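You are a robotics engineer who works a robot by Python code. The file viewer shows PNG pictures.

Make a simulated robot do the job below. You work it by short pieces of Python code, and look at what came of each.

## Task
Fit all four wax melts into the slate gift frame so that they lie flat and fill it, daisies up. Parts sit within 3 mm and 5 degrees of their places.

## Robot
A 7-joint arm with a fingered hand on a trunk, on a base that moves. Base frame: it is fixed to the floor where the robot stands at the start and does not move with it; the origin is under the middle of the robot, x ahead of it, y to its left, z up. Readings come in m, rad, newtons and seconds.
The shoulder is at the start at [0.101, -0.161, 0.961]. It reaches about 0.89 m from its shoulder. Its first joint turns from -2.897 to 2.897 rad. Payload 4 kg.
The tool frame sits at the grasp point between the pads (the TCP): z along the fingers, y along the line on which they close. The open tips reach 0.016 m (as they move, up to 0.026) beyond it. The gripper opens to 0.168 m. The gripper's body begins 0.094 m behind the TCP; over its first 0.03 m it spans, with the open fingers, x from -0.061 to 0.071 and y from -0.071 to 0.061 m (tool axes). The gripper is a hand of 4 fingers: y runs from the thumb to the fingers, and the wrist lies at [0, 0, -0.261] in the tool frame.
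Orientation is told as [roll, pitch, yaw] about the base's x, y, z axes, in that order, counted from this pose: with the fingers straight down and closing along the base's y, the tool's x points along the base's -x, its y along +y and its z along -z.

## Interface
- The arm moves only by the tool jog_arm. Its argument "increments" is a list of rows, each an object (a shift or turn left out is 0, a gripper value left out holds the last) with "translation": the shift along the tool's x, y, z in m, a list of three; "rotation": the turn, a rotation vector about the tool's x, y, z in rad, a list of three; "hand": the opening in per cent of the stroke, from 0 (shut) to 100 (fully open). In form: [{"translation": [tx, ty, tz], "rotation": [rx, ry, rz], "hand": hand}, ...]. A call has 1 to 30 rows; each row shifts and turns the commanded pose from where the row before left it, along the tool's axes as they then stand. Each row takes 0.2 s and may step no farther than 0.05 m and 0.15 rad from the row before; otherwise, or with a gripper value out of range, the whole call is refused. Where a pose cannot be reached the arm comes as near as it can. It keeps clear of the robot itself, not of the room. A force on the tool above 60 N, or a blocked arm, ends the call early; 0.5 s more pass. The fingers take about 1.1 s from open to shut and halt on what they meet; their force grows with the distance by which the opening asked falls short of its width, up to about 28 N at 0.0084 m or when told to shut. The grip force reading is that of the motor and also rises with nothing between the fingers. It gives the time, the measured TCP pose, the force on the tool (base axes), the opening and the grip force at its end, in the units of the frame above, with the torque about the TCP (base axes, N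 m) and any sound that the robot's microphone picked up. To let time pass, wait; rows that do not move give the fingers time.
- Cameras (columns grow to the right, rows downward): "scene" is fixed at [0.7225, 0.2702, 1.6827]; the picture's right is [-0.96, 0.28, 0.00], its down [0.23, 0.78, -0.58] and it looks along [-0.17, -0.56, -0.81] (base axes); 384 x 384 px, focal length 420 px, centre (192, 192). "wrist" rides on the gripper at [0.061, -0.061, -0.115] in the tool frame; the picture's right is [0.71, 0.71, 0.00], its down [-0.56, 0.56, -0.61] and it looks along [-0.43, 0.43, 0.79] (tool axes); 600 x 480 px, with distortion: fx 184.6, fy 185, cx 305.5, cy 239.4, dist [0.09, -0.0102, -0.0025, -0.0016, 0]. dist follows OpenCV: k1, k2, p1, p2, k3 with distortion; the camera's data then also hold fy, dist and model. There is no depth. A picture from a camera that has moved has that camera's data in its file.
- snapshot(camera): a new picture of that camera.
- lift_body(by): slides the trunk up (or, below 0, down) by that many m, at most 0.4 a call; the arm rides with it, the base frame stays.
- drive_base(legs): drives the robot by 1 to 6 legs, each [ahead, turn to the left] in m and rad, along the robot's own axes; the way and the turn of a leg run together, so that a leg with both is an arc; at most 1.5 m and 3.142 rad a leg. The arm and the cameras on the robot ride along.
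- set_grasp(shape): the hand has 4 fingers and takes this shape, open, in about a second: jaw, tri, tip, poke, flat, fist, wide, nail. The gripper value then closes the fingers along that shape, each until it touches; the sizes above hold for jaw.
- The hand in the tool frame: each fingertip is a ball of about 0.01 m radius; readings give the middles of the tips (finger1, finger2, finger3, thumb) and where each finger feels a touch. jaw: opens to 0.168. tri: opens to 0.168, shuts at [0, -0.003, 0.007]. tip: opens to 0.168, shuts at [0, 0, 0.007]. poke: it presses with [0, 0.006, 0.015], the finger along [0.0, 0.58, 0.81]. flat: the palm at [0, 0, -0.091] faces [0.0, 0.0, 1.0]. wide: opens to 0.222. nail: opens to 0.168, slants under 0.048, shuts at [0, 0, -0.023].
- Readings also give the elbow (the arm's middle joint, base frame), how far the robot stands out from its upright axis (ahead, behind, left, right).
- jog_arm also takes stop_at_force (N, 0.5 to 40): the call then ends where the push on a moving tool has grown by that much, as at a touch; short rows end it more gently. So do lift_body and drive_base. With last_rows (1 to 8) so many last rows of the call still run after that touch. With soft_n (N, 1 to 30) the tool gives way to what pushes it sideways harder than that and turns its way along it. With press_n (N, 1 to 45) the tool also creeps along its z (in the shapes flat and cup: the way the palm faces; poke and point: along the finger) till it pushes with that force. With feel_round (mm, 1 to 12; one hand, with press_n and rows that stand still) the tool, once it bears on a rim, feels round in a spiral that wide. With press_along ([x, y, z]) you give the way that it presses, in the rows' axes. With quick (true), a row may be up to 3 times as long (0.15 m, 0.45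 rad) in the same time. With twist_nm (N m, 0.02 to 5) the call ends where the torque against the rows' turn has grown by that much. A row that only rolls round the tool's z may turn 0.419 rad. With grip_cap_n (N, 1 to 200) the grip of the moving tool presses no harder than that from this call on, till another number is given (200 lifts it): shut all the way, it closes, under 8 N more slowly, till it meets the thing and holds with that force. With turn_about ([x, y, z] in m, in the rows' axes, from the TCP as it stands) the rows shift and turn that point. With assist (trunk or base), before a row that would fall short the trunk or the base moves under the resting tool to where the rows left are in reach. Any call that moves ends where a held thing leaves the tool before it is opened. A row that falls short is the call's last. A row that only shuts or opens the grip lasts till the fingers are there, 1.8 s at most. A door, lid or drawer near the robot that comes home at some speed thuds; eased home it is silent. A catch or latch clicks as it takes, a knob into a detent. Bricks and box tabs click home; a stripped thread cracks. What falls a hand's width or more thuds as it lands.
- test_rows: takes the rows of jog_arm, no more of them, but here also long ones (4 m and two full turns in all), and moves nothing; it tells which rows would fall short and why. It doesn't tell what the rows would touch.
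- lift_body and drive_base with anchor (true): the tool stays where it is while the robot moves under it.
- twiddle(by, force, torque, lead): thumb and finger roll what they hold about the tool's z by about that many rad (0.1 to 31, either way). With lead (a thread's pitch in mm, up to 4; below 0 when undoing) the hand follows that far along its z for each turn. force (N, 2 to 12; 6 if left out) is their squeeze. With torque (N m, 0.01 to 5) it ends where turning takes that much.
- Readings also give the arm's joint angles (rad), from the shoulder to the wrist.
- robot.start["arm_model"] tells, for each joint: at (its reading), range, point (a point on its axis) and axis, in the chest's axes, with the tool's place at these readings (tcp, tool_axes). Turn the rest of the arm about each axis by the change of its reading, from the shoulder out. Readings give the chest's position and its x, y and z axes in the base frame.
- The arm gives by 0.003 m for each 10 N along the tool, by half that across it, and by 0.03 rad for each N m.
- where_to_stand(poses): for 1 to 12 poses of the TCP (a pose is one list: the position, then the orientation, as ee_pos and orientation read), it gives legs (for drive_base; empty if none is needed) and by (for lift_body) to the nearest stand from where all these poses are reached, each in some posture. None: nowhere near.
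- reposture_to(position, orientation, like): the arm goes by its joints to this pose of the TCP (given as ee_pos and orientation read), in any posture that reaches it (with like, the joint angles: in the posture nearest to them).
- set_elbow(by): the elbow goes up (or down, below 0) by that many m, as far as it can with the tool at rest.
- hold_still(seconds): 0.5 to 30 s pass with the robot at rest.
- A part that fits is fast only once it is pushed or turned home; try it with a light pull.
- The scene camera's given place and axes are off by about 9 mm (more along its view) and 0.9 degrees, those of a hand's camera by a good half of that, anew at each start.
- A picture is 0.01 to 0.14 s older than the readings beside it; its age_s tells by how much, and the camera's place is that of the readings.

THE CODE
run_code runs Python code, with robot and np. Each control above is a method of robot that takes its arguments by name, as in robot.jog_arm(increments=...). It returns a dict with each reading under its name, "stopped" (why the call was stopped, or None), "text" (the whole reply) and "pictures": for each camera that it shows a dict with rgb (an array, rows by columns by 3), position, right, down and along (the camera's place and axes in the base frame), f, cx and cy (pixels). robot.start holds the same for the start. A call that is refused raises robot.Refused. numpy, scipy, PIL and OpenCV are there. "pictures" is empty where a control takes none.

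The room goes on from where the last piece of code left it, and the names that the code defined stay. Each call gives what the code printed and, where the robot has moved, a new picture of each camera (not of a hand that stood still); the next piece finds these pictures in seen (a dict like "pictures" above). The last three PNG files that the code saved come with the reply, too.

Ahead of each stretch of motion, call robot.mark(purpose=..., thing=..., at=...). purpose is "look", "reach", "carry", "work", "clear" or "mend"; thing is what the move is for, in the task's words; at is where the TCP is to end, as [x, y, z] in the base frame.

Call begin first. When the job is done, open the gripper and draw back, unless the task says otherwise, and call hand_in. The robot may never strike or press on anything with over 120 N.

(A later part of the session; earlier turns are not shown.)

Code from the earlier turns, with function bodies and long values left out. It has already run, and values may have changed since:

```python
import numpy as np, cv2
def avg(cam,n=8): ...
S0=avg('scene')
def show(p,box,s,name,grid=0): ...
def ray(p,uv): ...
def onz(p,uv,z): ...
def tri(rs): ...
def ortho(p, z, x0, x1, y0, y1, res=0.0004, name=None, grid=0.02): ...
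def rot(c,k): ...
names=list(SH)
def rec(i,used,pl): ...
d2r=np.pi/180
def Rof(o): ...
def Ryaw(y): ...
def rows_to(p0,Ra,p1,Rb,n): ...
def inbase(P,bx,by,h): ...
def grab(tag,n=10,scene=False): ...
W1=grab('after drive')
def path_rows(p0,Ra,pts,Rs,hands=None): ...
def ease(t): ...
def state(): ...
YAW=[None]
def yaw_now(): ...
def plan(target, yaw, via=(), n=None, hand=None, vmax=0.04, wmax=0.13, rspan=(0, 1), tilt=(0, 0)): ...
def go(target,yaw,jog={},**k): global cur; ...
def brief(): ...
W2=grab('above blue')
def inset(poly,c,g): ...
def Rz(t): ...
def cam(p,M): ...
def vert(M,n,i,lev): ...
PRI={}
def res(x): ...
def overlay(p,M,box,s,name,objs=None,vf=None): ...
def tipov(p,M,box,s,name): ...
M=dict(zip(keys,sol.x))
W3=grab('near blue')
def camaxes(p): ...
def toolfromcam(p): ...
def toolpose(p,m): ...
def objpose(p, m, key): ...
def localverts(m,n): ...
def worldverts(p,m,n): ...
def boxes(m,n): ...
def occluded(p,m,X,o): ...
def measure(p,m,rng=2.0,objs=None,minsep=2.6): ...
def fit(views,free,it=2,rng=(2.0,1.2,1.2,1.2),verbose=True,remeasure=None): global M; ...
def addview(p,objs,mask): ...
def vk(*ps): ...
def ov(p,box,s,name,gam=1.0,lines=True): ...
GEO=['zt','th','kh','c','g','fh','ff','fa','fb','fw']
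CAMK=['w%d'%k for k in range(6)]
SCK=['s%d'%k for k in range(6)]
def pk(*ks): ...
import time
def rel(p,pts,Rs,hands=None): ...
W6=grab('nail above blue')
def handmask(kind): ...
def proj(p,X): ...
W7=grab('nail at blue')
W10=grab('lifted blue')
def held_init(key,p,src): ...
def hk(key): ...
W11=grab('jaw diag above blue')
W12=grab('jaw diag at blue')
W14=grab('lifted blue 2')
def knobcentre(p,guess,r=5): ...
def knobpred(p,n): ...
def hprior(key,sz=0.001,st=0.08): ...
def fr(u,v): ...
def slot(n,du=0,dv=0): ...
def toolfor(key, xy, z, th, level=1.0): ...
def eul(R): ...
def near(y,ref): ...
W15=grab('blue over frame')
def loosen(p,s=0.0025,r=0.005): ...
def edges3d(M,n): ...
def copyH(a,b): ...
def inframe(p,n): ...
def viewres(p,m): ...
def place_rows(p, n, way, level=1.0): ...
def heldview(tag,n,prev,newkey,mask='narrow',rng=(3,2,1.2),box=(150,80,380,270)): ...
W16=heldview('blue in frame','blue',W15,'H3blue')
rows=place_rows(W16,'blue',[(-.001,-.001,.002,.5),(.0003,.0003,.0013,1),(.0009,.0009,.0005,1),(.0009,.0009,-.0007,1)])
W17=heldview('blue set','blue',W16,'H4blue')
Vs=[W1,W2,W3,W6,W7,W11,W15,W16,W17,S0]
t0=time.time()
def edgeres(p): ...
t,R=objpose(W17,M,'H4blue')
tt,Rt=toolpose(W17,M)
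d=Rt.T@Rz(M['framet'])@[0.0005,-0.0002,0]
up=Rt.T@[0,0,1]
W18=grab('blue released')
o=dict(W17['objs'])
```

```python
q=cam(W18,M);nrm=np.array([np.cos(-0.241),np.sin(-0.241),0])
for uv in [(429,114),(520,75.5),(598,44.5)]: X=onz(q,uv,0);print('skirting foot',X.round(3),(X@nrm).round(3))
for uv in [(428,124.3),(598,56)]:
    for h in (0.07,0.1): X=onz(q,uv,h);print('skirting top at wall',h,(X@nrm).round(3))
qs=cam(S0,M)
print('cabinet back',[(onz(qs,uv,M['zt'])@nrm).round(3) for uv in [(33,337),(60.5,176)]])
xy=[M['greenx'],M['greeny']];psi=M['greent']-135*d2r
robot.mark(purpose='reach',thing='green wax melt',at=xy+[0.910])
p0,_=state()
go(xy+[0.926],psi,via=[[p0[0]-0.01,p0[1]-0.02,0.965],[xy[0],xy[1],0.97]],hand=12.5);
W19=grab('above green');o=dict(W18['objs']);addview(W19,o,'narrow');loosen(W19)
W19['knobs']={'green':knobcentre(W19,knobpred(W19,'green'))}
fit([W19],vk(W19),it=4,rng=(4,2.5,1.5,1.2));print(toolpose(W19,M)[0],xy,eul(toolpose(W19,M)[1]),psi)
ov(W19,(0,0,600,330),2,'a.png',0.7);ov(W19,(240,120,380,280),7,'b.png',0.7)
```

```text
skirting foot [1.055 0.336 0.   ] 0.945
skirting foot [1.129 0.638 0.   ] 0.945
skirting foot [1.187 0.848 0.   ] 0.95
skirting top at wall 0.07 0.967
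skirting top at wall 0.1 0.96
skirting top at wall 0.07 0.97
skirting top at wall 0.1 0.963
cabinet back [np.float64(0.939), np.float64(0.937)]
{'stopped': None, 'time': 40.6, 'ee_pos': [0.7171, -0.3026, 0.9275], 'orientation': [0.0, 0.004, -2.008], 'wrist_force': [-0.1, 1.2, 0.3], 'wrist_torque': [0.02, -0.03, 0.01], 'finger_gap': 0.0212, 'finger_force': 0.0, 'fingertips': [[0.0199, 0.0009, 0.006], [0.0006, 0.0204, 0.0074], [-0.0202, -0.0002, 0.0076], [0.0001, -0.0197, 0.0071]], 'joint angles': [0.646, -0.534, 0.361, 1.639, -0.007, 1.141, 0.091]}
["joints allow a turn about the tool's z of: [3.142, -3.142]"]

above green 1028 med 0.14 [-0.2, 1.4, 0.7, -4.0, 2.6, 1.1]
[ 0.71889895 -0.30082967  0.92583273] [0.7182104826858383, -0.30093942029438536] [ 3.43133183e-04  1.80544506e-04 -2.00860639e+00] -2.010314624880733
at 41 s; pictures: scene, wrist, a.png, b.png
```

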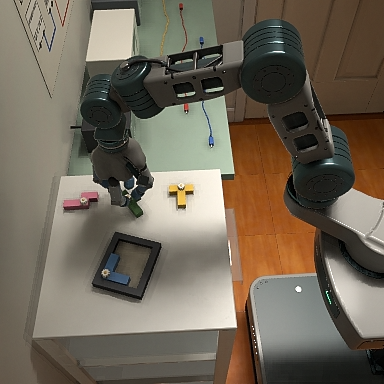

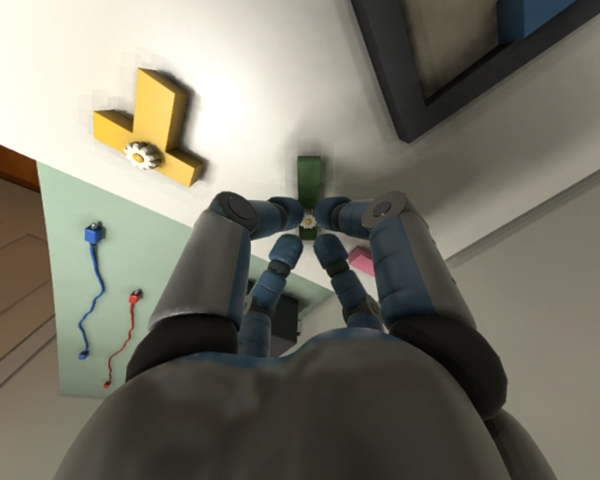

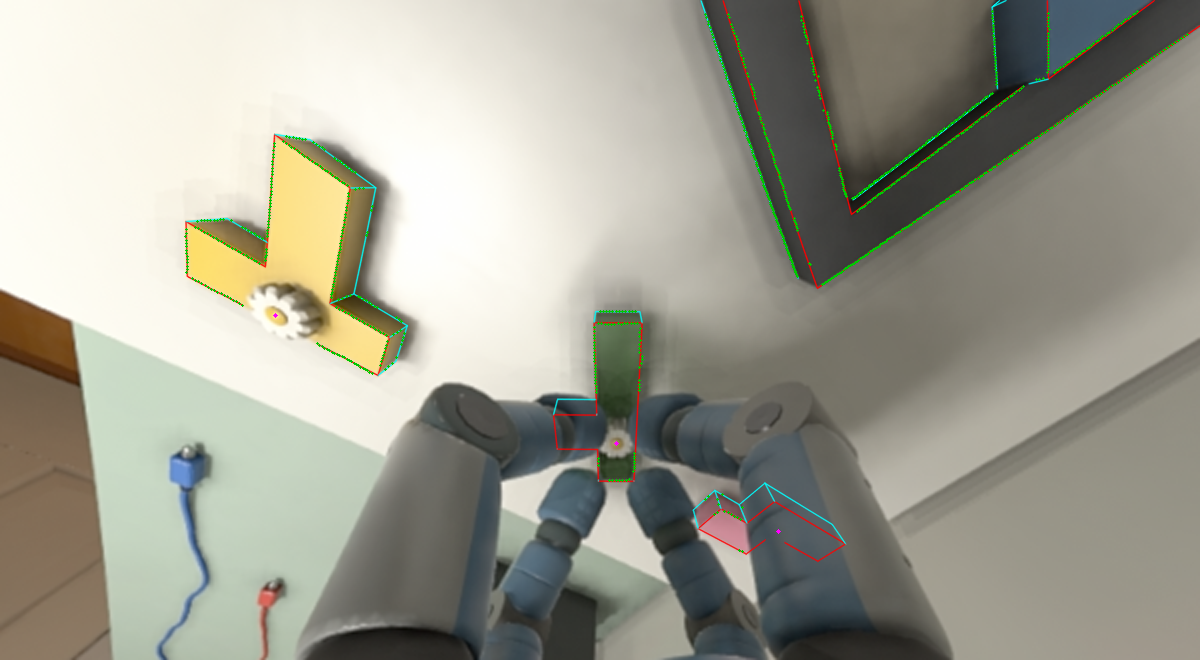

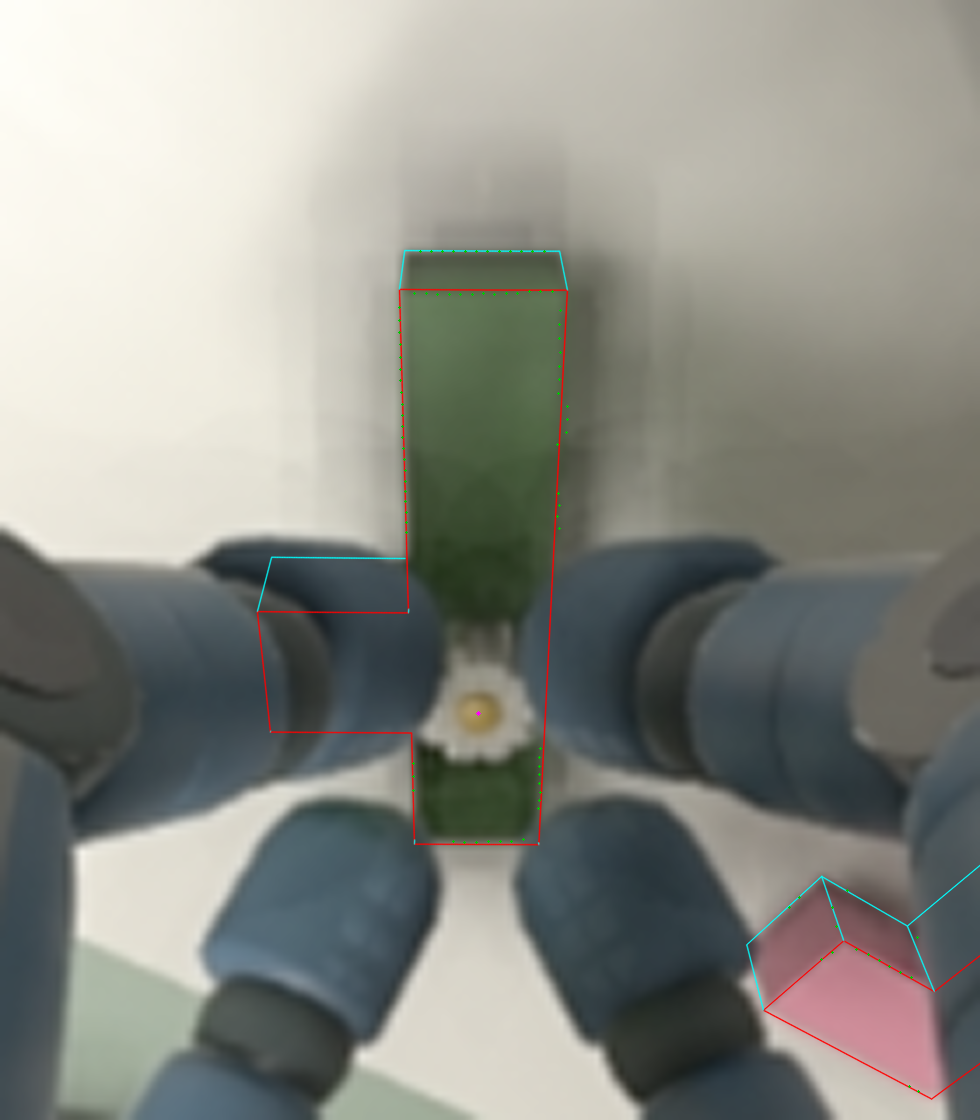

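```python
zg=M['zt']+M['th']+0.0083+0.0068
zs=[0.921,0.915,zg+0.001,zg,zg]
cur=robot.jog_arm(increments=rel(W19,[xy+[z] for z in zs],[Ryaw(psi)]*len(zs),[15]+[None]*4));brief()
def nextview(tag,prev,mask='narrow',knob=None,free=(),objs=None,rng=(3,1.5,1.2)):
    p=grab(tag);addview(p,objs or prev['objs'],mask);loosen(p)
    for k in range(6): M['v%d_%d'%(p['id'],k)]=M['v%d_%d'%(prev['id'],k)]
    if knob: p['knobs']={knob:knobcentre(p,knobpred(p,knob))}
    fit([p],vk(p)+list(free),it=len(rng),rng=rng);t,R=toolpose(p,M);print('tool',t.round(4),eul(R).round(4));return p
W20=nextview('at green',W19,knob='green');print(xy,zg,psi)
ov(W20,(240,120,380,280),7,'b.png',0.7)
```

```text
{'stopped': None, 'time': 41.6, 'ee_pos': [0.7173, -0.3023, 0.911], 'orientation': [0.001, 0.004, -2.006], 'wrist_force': [-0.1, -1.5, -0.1], 'wrist_torque': [-0.01, 0.02, -0.01], 'finger_gap': 0.0252, 'finger_force': 0.0, 'fingertips': [[0.0224, 0.0002, 0.0059], [0.0002, 0.022, 0.0069], [-0.0221, -0.0005, 0.0066], [0.0001, -0.0211, 0.0068]], 'joint angles': [0.649, -0.539, 0.379, 1.67, -0.005, 1.094, 0.091]}
["joints allow a turn about the tool's z of: [3.142, -3.142]"]

at green 1036 med 0.14 [-0.6, 1.2, 0.0, -2.9, 0.7, 0.6]
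tool [ 0.7183 -0.3008  0.9109] [ 2.0000e-03 -4.0000e-04 -2.0078e+00]
[0.7182104826858383, -0.30093942029438536] 0.9102770222413915 -2.010314624880733
at 42 s; pictures: scene, wrist, b.png
```

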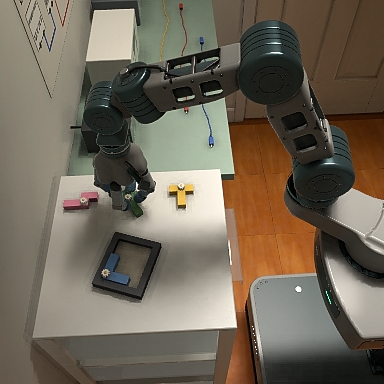

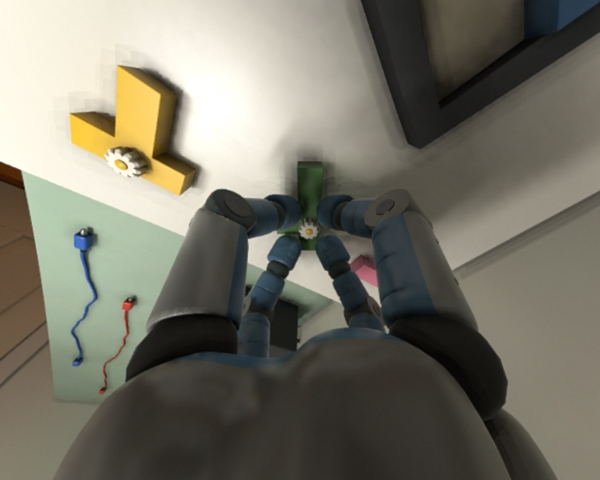

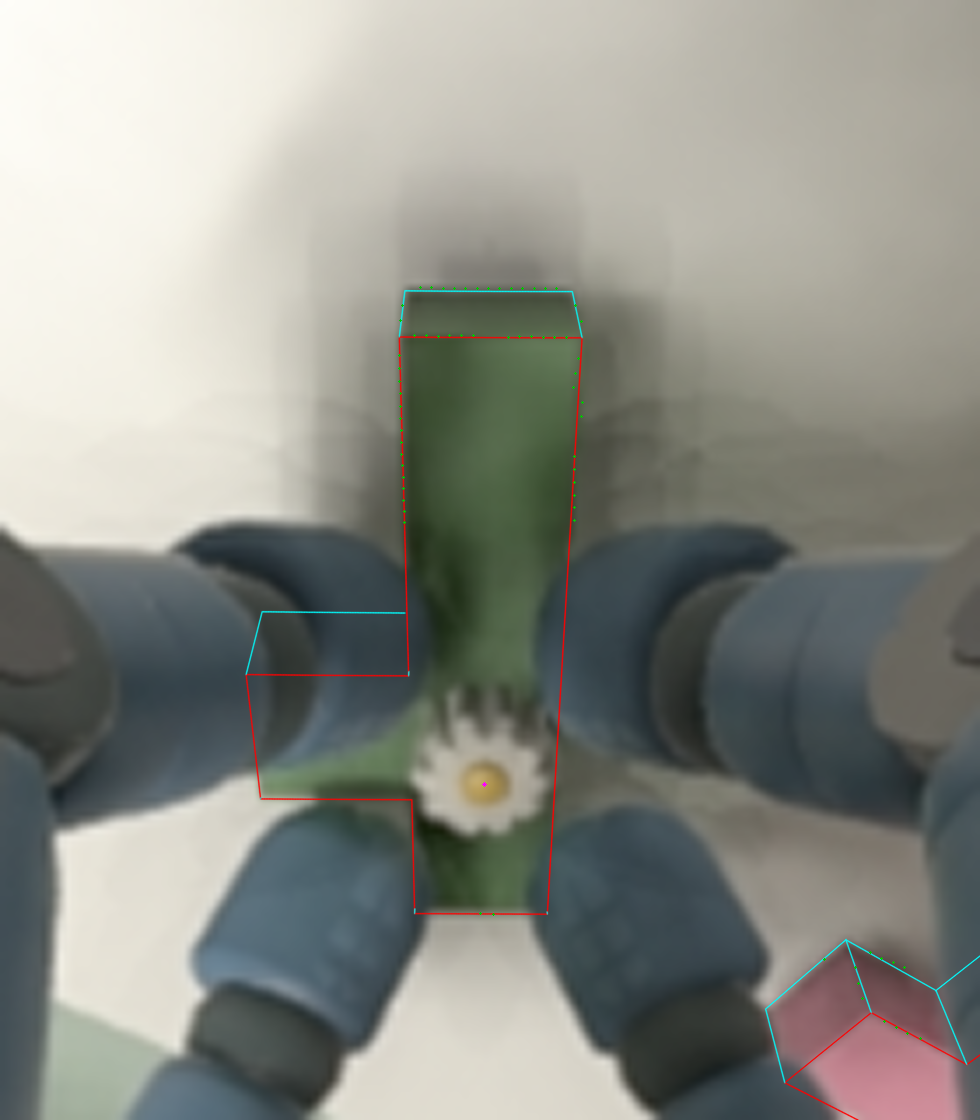

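```python
cur=robot.jog_arm(increments=[{'translation':[0,0,0.0008]},{'hand':0}],grip_cap_n=5);brief()
for s in 'xyt': M['Ggreen'+s]=M['green'+s]
o=dict(W20['objs']);o['green']='Ggreen'
W21=nextview('grip green',W20,knob='green',free=pk('Ggreen'),objs=o)
ov(W21,(240,120,380,280),7,'b.png',0.7)
```

```text
{'stopped': None, 'time': 42.7, 'ee_pos': [0.7177, -0.3015, 0.9108], 'orientation': [0.002, 0.002, -2.007], 'wrist_force': [0.9, -0.1, 3.4], 'wrist_torque': [0.04, 0.0, -0.01], 'finger_gap': 0.014, 'finger_force': 4.9, 'fingertips': [[0.0177, 0.0001, 0.0066], [-0.0003, 0.0179, 0.0082], [-0.018, -0.0004, 0.0083], [0.0001, -0.0186, 0.007]], 'joint angles': [0.649, -0.539, 0.377, 1.669, -0.005, 1.093, 0.089]}
['touch: [[0.0194, -0.0058, 0.0176], [-0.0049, 0.0178, 0.0173], [-0.0162, 0.0, 0.0181], [-0.0011, -0.0175, 0.018]]', "joints allow a turn about the tool's z of: [3.142, -3.142]"]
Ggreenx 0.7182(0.0002) | Ggreeny -0.3006(0.0001) | Ggreent 0.3512(0.0057)
grip green 1061 med 0.15 [-0.7, 1.1, -0.0, -1.7, 1.0, 0.4]
tool [ 0.7185 -0.3005  0.9114] [ 2.8000e-03  1.0000e-04 -2.0078e+00]
at 43 s; pictures: scene, wrist, b.png
```

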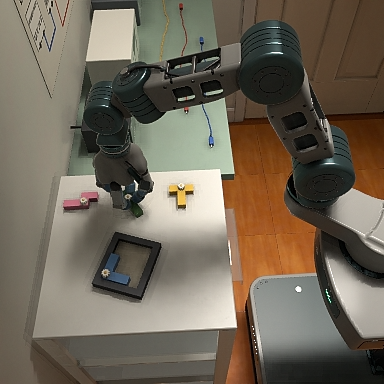

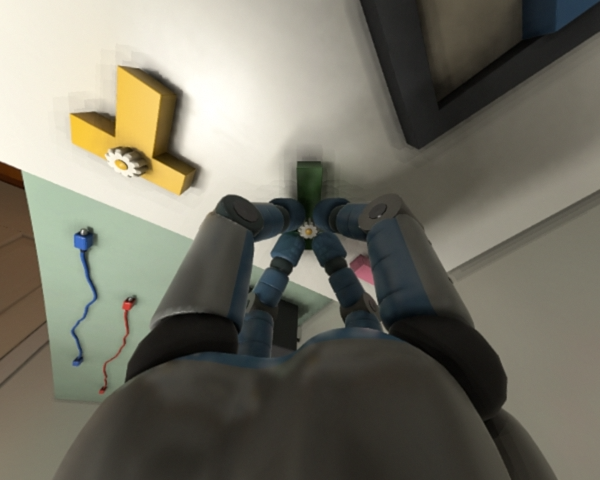

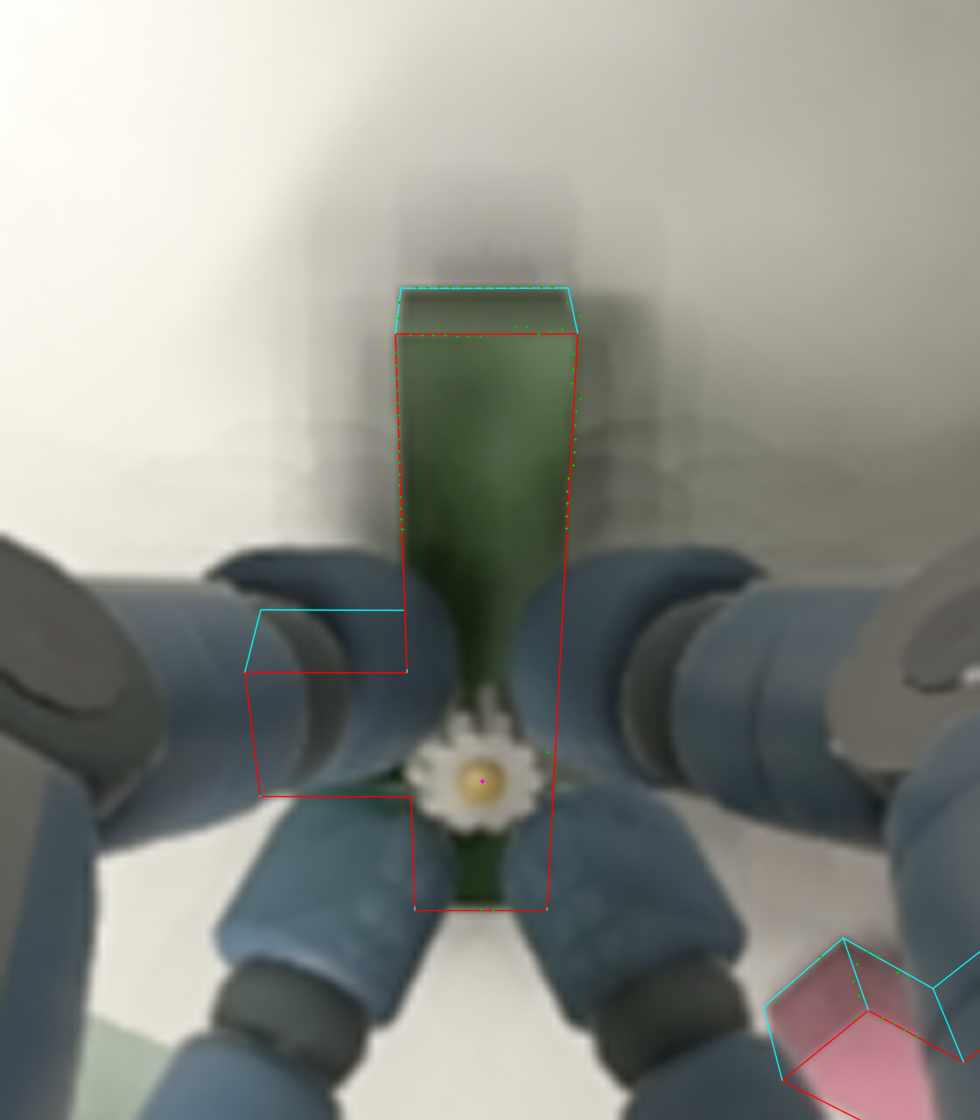

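```python
held_init('Hgreen',W21,'Ggreen');hprior('Hgreen')
def carry(p,n,key,ref_turn,du=0,dv=0,hover=0.004,ztop=0.968):
    global cur
    t,R=toolpose(p,M);y0=YAW[0]
    sxy,sth=slot(n,du,dv);tp,Rp=toolfor(key,sxy,M['zt']+M['ff']+M['th']+hover,sth);e=eul(Rp);y1=near(e[2],y0+ref_turn);e0=eul(R)
    robot.mark(purpose='carry',thing=n+' wax melt',at=[tp[0],tp[1],tp[2]-M['th']-hover])
    pre=[t+[0,0,d] for d in (0.002,0.006,0.012)]
    C=[pre[-1],np.array([t[0],t[1],ztop]),np.array([tp[0],tp[1],ztop+0.008]),tp]
    def bez(s):
        Q=list(C)
        while len(Q)>1: Q=[a*(1-s)+b*s for a,b in zip(Q[:-1],Q[1:])]
        return Q[0]
    for N in range(6,28):
        ts=[0.5*ease(s)+0.5*s for s in np.arange(1,N+1)/N]
        pts=pre+[bez(s) for s in ts]
        Rs=[R]*3+[Rof([e0[0]*(1-s)+e[0]*s,e0[1]*(1-s)+e[1]*s,near(e0[2],y0)*(1-s)+y1*s]) for s in ts]
        rows=path_rows(t,R,pts,Rs)
        if max(np.linalg.norm(r['translation']) for r in rows)<=0.03 and max(np.linalg.norm(r['rotation']) for r in rows)<=0.145: break
    chk=robot.test_rows(increments=rows)['text'];print(len(rows),np.degrees([y0,y1]),chk.split('\n')[0])
    if 'every row' not in chk: return False
    cur=robot.jog_arm(increments=rows);YAW[0]=y1;brief();return True
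ok=carry(W21,'green','Hgreen',127*d2r)
if ok:
    W22=grab('green over frame');S22=avg('scene',5)
    o=dict(W21['objs']);o['green']='Hgreen';addview(W22,o,'narrow');loosen(W22)
    ov(W22,(100,40,450,320),4,'a.png',0.7)
```

```text
held init [-0.0002, -0.0003, 0.0315, 0.0019, 0.0021, 2.3591]
23 [-115.1825435    11.76418935] every row is in reach
{'stopped': None, 'time': 47.8, 'ee_pos': [0.7399, -0.1133, 0.9359], 'orientation': [0.001, -0.005, 0.204], 'wrist_force': [-0.8, -0.4, -0.9], 'wrist_torque': [0.01, -0.03, 0.0], 'finger_gap': 0.014, 'finger_force': 3.9, 'fingertips': [[0.0177, 0.0001, 0.0066], [-0.0005, 0.0179, 0.007], [-0.018, -0.0004, 0.0083], [-0.0004, -0.0182, 0.0086]], 'joint angles': [0.579, -0.93, 0.311, 1.674, -0.005, 1.155, -1.658]}
['touch: [[0.0174, -0.0054, 0.0183], [-0.0047, 0.0183, 0.018], [-0.018, 0.0033, 0.018], [0.0023, -0.0177, 0.0183]]', "joints allow a turn about the tool's z of: [4.887, -1.396]"]
scene noise 0.66047633966648
at 48 s; pictures: scene, wrist, a.png
```

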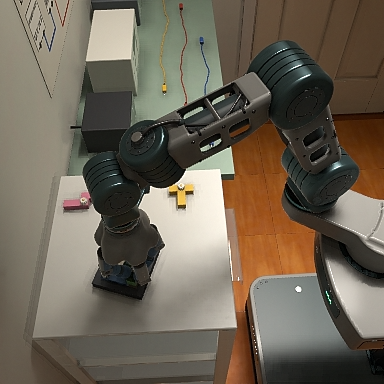

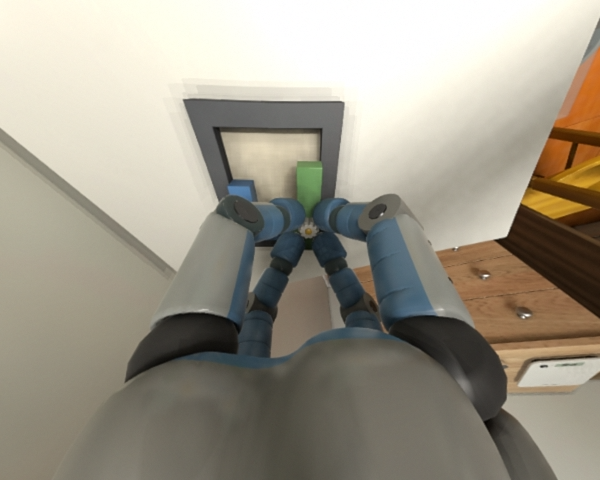

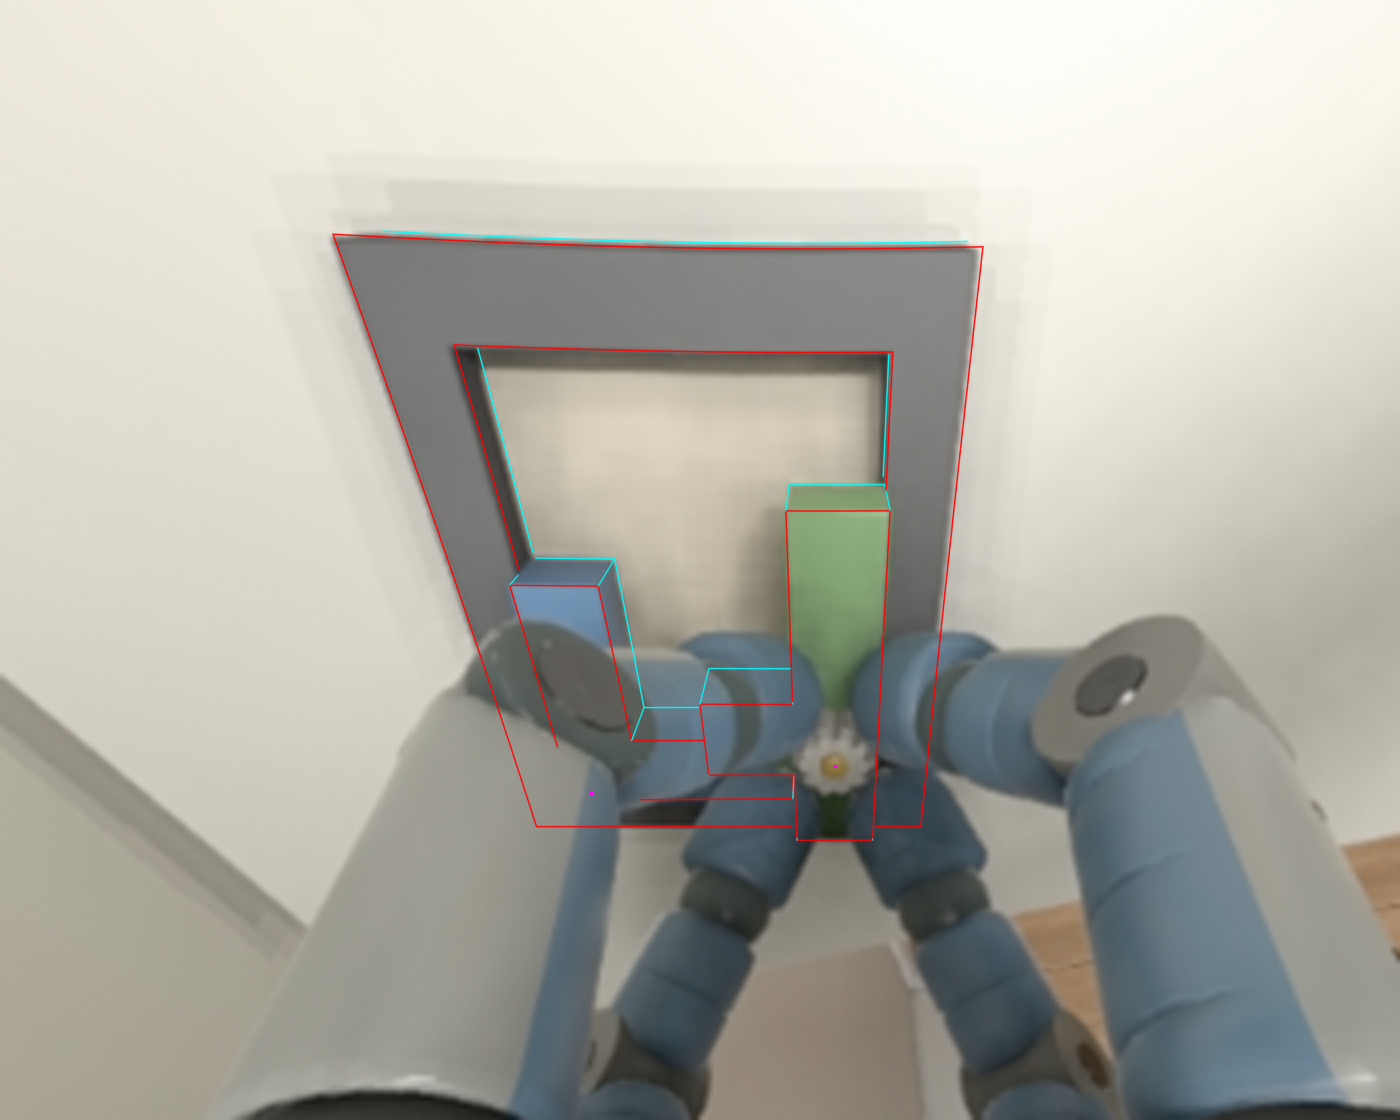

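```python
copyH('Hgreen','H2green');W22['objs']['green']='H2green'
for s,v in zip('zab',(0.0005,0.015,0.015)): PRI['H2green'+s]=(M['Hgreen'+s],v)
W22['knobs']={'green':knobcentre(W22,knobpred(W22,'green'))}
fit([W22],vk(W22)+hk('H2green'),it=3,rng=(2.5,1.5,1.2));inframe(W22,'green')
fit([W18,W19,W20,W22],vk(W18,W19,W20,W22)+hk('H2green')+pk('Pblue'),it=1,rng=(1.2,));inframe(W22,'green');inframe(W22,'blue')
edgeres(W22)
ov(W22,(175,85,365,265),7,'a.png',0.7)
```

```text
H2greenx -0.0004(0.0002) | H2greeny -0.0004(0.0003) | H2greenz 0.0317(0.0004) | H2greena -0.0064(0.0063) | H2greenb -0.0012(0.0125) | H2greent 2.3508(0.0050)
green over frame 329 med 0.13 [-0.5, 0.5, -0.5, -3.2, -2.6, -0.7]
green off its slot (u,v,z mm) [-0.27 -0.16 16.71] tilt u, v, yaw deg [ 0.49 -0.2  -0.62]
H2greenx -0.0004(0.0002) | H2greeny -0.0004(0.0003) | H2greenz 0.0317(0.0004) | H2greena -0.0064(0.0063) | H2greenb -0.0012(0.0125) | H2greent 2.3508(0.0050) | Pbluex 0.7984(0.0001) | Pbluey -0.1273(0.0001) | Pbluet -2.1460(0.0019)
blue released 623 med 0.14 [-0.2, 1.4, -0.8, -0.5, 4.6, -0.4]
above green 1028 med 0.13 [-0.2, 1.4, 0.8, -5.3, 2.3, 1.2]
at green 1036 med 0.13 [-0.6, 1.2, 0.0, -3.9, 0.7, 0.5]
green over frame 329 med 0.12 [-0.5, 0.5, -0.5, -3.5, -2.6, -0.6]
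green off its slot (u,v,z mm) [-0.28 -0.16 16.69] tilt u, v, yaw deg [ 0.48 -0.21 -0.62]
blue off its slot (u,v,z mm) [0.66 1.1  0.  ] tilt u, v, yaw deg [0.   0.   0.12]
blue [('0111', 5, 0.09), ('3040', 5, 0.12), ('3141', 2, 0.14), ('4041', 1, -0.12), ('4050', 9, -0.18), ('4151', 11, 0.25)]
green [('0111', 3, -0.04), ('1121', 17, -0.09), ('2021', 2, 0.06), ('2030', 11, -0.02), ('2131', 14, 0.02), ('3031', 2, 0.08), ('3141', 16, -0.1)]
frame [('0111', 8, -0.13), ('1121', 46, -0.02), ('2131', 8, 0.05), ('3101', 45, -0.0), ('4151', 65, 0.01), ('5060', 28, -0.14), ('5161', 29, 0.26)]
at 48 s; pictures: a.png
```

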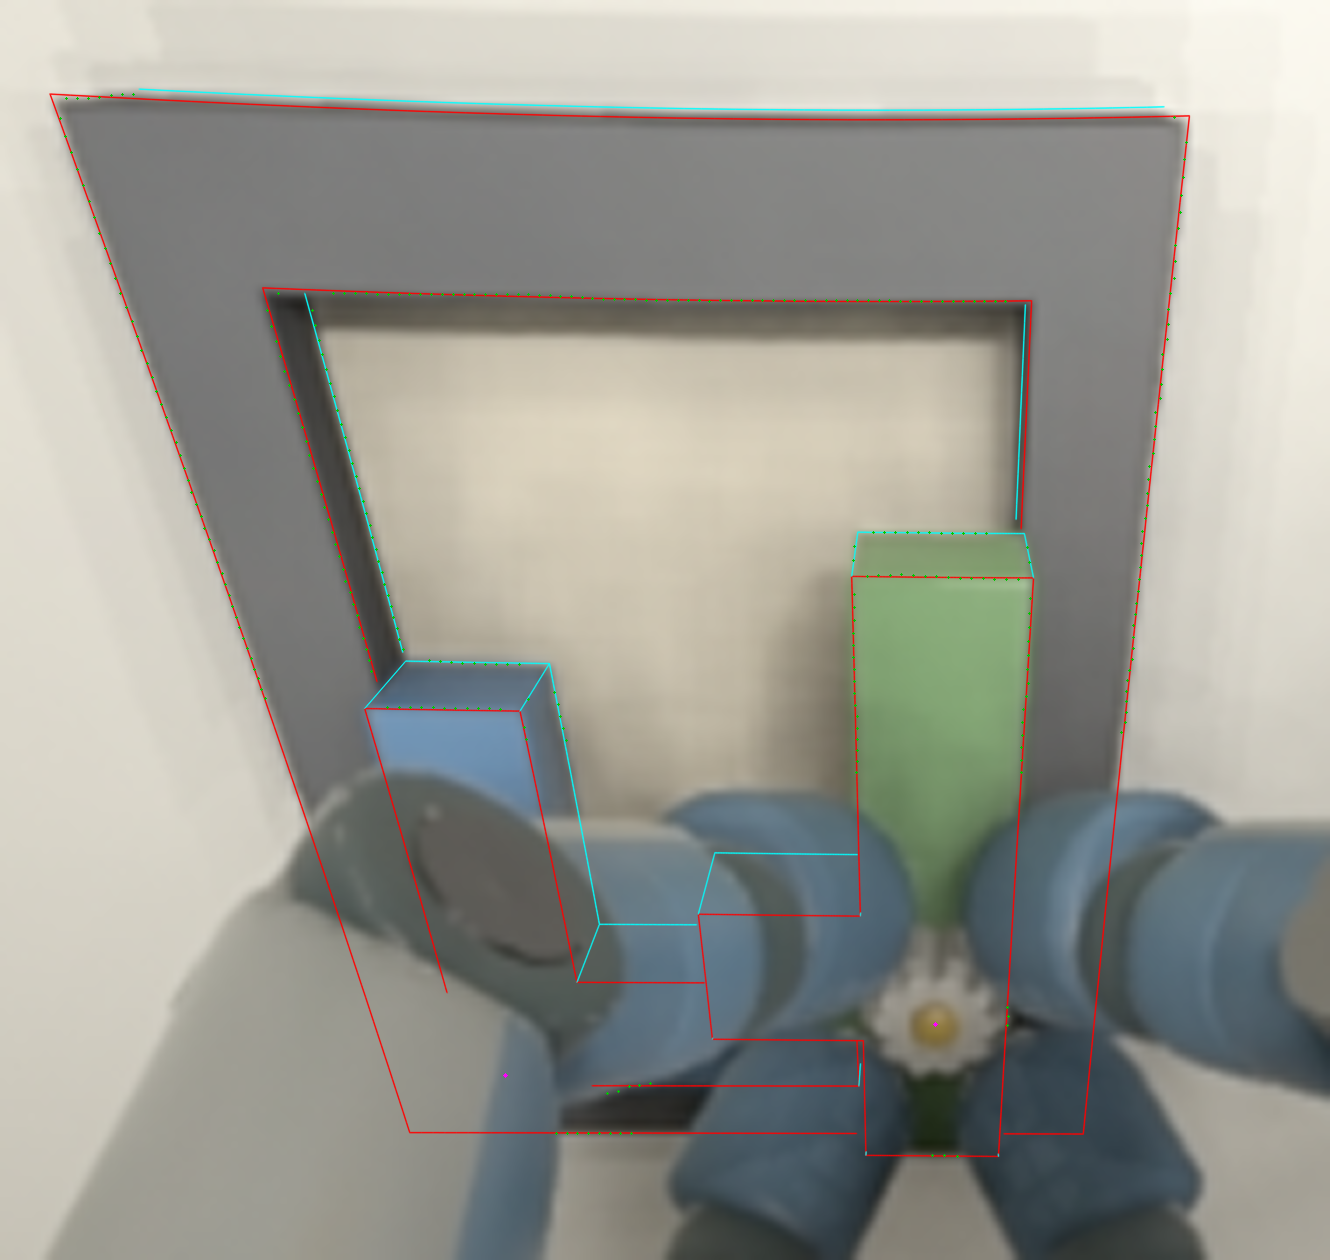

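```python
robot.mark(purpose='carry',thing='green wax melt',at=list(slot('green')[0])+[0.920])
rows=place_rows(W22,'green',[(.0004,-.001,.0167,.8),(.00045,-.0012,.015,1),(.00045,-.0012,.012,1),(.00045,-.0012,.009,1),(.00045,-.0012,.006,1),(.00045,-.0012,.004,1)])
cur=robot.jog_arm(increments=rows,stop_at_force=3);brief()
def heldview(tag,n,prev,newkey,mask='narrow',rng=(2.5,1.5,1.2),box=(175,85,365,265),s=7,sa=0.015):
    p=grab(tag);o=dict(prev['objs']);old=o[n];copyH(old,newkey);o[n]=newkey;addview(p,o,mask);loosen(p)
    for k,v in zip('zab',(0.0005,sa,sa)): PRI[newkey+k]=(M[old+k],v)
    for k in range(6): M['v%d_%d'%(p['id'],k)]=M['v%d_%d'%(prev['id'],k)]
    p['knobs']={n:knobcentre(p,knobpred(p,n))}
    fit([p],vk(p)+hk(newkey),it=len(rng),rng=rng);inframe(p,n);ov(p,box,s,'a.png',0.7);return p
W23=heldview('green in frame','green',W22,'H3green')
```

```text
{'stopped': None, 'time': 49.4, 'ee_pos': [0.7376, -0.1141, 0.9244], 'orientation': [0.0, 0.012, 0.211], 'wrist_force': [1.0, 0.5, -0.7], 'wrist_torque': [-0.01, 0.0, -0.02], 'finger_gap': 0.0133, 'finger_force': 3.5, 'fingertips': [[0.0177, 0.0001, 0.0066], [-0.0005, 0.0179, 0.007], [-0.018, -0.0004, 0.0083], [-0.0004, -0.0182, 0.0086]], 'joint angles': [0.578, -0.929, 0.337, 1.684, 0.003, 1.133, -1.674]}
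['touch: [[0.0179, -0.0065, 0.018], [-0.0049, 0.0183, 0.018], [-0.0184, 0.0033, 0.0181], [0.0016, -0.0189, 0.0185]]', "joints allow a turn about the tool's z of: [4.887, -1.396]"]
H3greenx -0.0005(0.0003) | H3greeny -0.0005(0.0003) | H3greenz 0.0315(0.0004) | H3greena -0.0018(0.0068) | H3greenb 0.0003(0.0136) | H3greent 2.3485(0.0066)
green in frame 316 med 0.12 [-1.8, 0.5, -1.4, 0.4, -3.0, 0.3]
green off its slot (u,v,z mm) [-0.04 -1.77  4.21] tilt u, v, yaw deg [-0.22  0.27 -0.33]
at 49 s; pictures: scene, wrist, a.png
```

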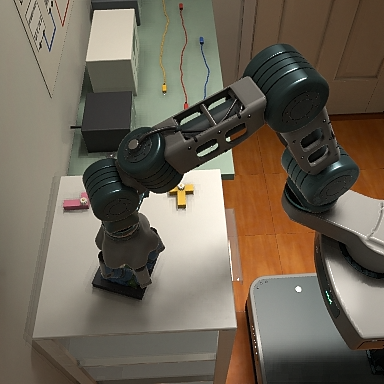

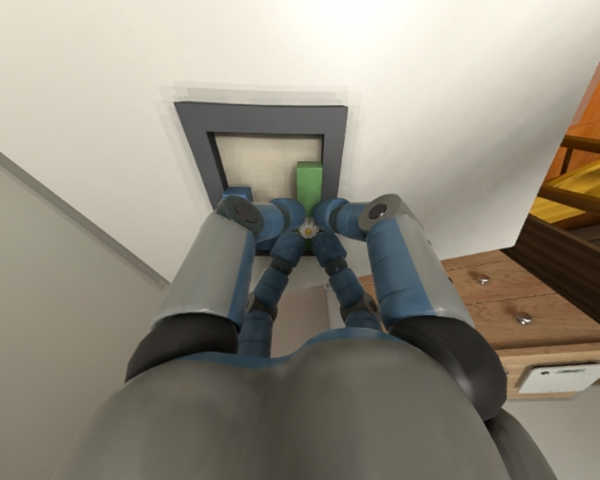

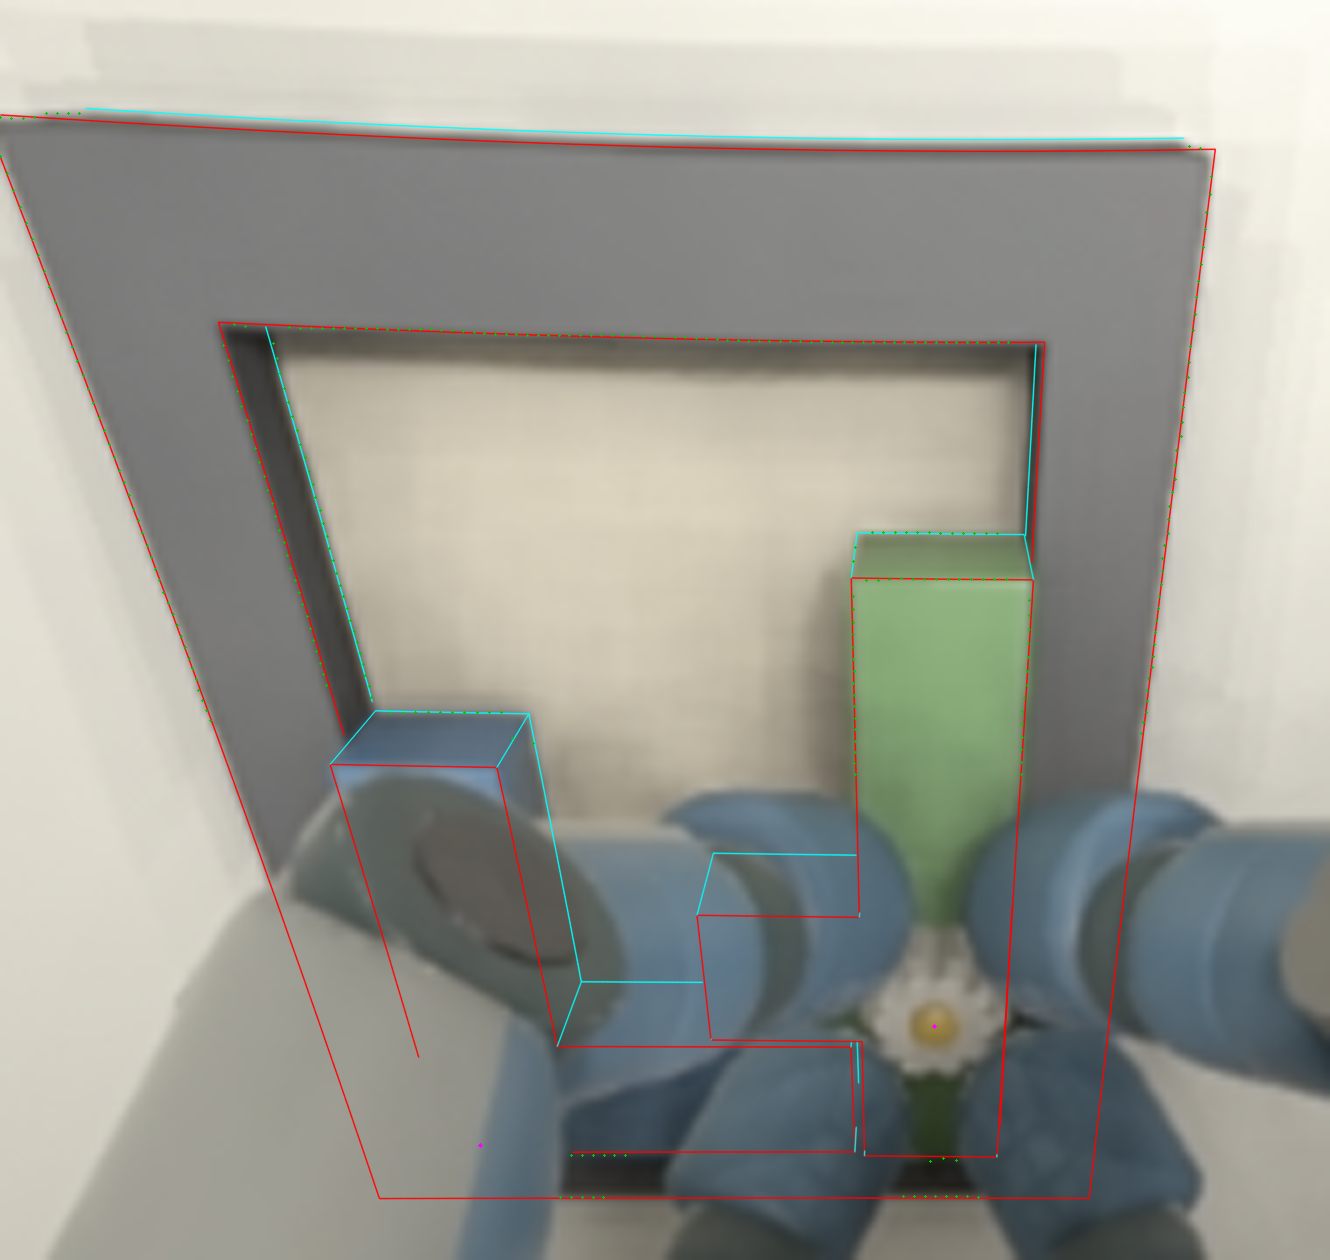

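```python
rows=place_rows(W23,'green',[(-.0003,-.0006,.0035,.6),(-.0006,.0005,.0026,1),(-.0007,.0009,.0016,1)])
cur=robot.jog_arm(increments=rows);brief()
W24=heldview('green set','green',W23,'H4green')
```

```text
{'stopped': None, 'time': 50.5, 'ee_pos': [0.7399, -0.1125, 0.9214], 'orientation': [-0.004, 0.003, 0.218], 'wrist_force': [-0.5, -0.9, 2.4], 'wrist_torque': [0.03, -0.03, -0.03], 'finger_gap': 0.0134, 'finger_force': 4.5, 'fingertips': [[0.0177, 0.0001, 0.0066], [-0.0005, 0.0179, 0.007], [-0.0185, -0.0001, 0.0074], [-0.0004, -0.0182, 0.0086]], 'joint angles': [0.578, -0.937, 0.335, 1.691, 0.012, 1.117, -1.681]}
['touch: [[0.0179, -0.0064, 0.0177], [-0.0047, 0.0183, 0.0177], [-0.0189, 0.0021, 0.0179], [0.0017, -0.018, 0.0169]]', "joints allow a turn about the tool's z of: [4.887, -1.396]"]
H4greenx -0.0004(0.0003) | H4greeny -0.0006(0.0003) | H4greenz 0.0311(0.0004) | H4greena -0.0021(0.0065) | H4greenb 0.0036(0.0139) | H4greent 2.3465(0.0069)
green set 319 med 0.1 [0.1, 0.3, -2.1, 0.1, -2.6, -0.1]
green off its slot (u,v,z mm) [0.2  0.33 3.2 ] tilt u, v, yaw deg [-0.08 -0.49  0.01]
at 50 s; pictures: scene, wrist, a.png
```

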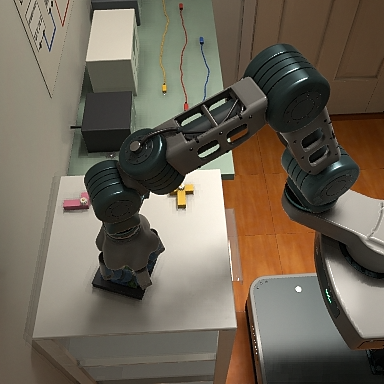

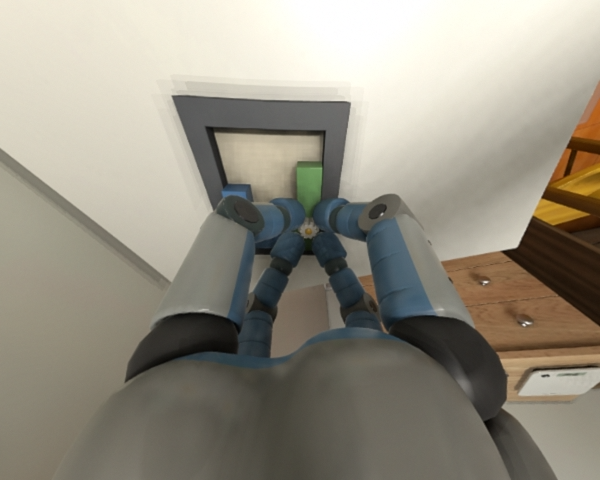

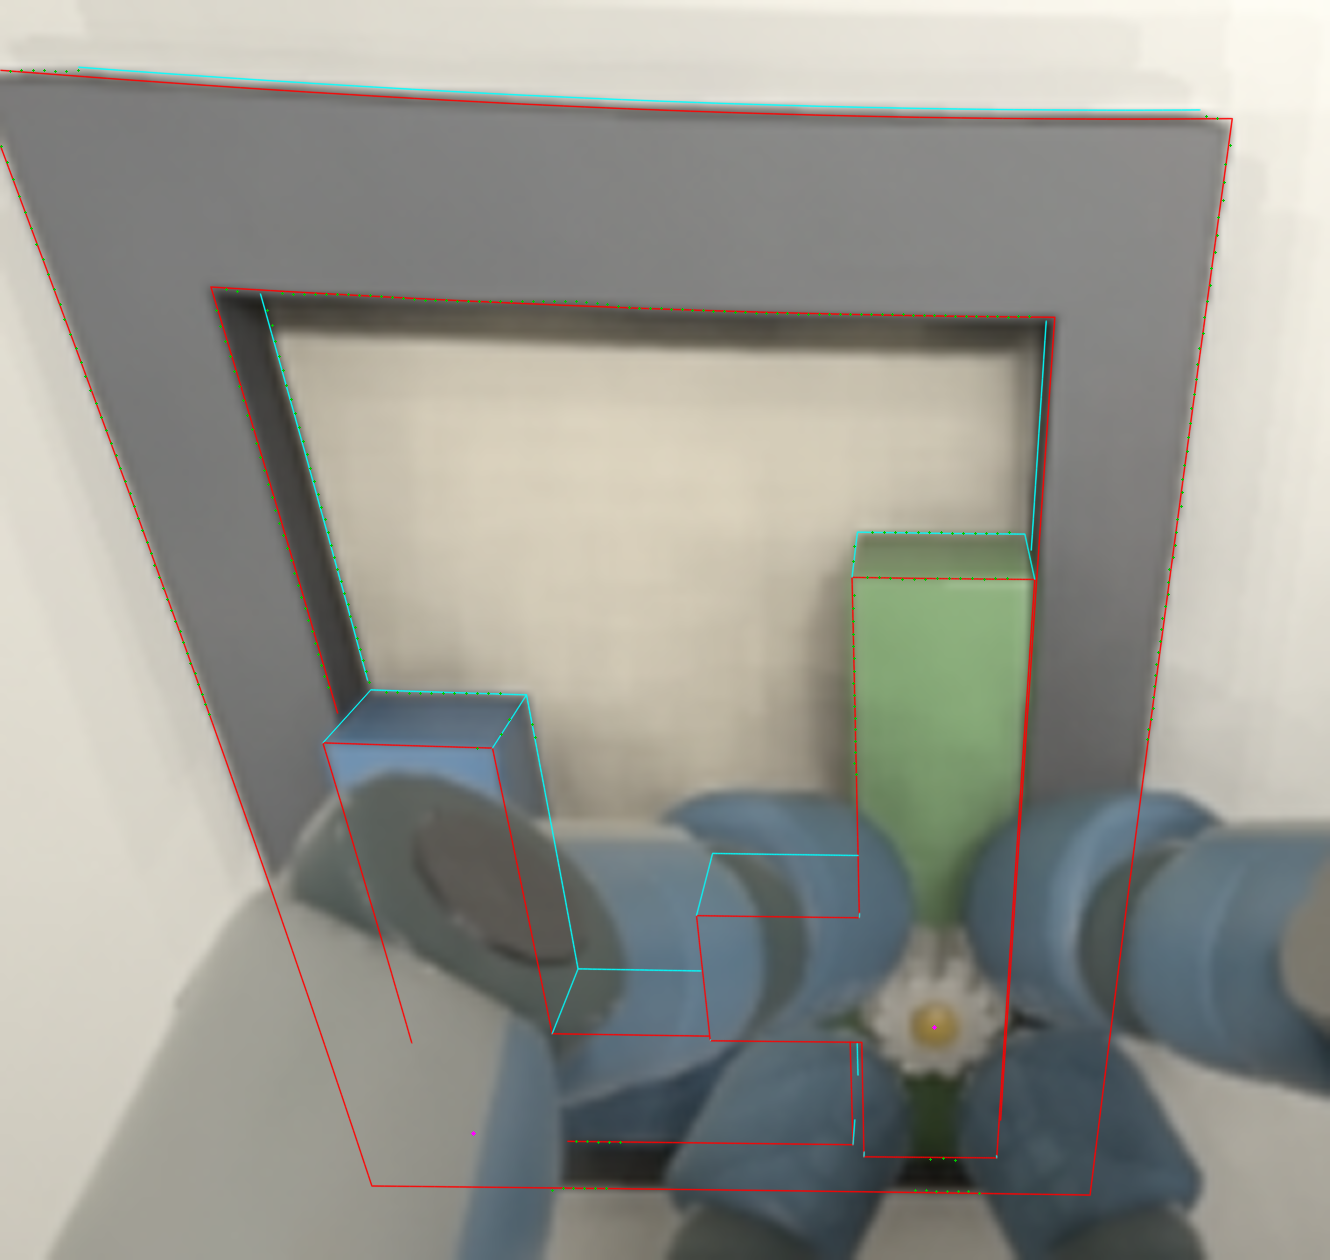

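```python
tt,Rt=toolpose(W24,M)
d=Rt.T@Rz(M['framet'])@[-0.0012,0.0004,0.0002];up=Rt.T@[0,0,1]
cur=robot.jog_arm(increments=[{'translation':[float(v) for v in d]},{}]);brief()
W25=heldview('green set 2','green',W24,'H5green')
```

```text
{'stopped': None, 'time': 51.0, 'ee_pos': [0.7396, -0.112, 0.9212], 'orientation': [-0.004, 0.003, 0.216], 'wrist_force': [0.0, -1.4, 2.4], 'wrist_torque': [-0.01, -0.06, -0.05], 'finger_gap': 0.0134, 'finger_force': 5.2, 'fingertips': [[0.0177, 0.0001, 0.0066], [-0.0005, 0.0179, 0.007], [-0.0185, -0.0001, 0.0074], [-0.0004, -0.0182, 0.0086]], 'joint angles': [0.578, -0.939, 0.332, 1.695, 0.014, 1.115, -1.677]}
['touch: [[0.0182, -0.0058, 0.018], [-0.0045, 0.0175, 0.0186], [-0.0195, 0.0035, 0.0178], [0.0016, -0.0183, 0.0185]]', "joints allow a turn about the tool's z of: [4.887, -1.396]"]
H5greenx -0.0005(0.0002) | H5greeny -0.0005(0.0003) | H5greenz 0.0310(0.0004) | H5greena -0.0175(0.0063) | H5greenb 0.0029(0.0129) | H5greent 2.3516(0.0051)
green set 2 338 med 0.13 [-2.2, 0.2, -1.1, -0.5, -2.5, -0.5]
green off its slot (u,v,z mm) [-0.37  0.82  3.17] tilt u, v, yaw deg [ 0.8  -0.53  0.22]
at 51 s; pictures: scene, wrist, a.png
```

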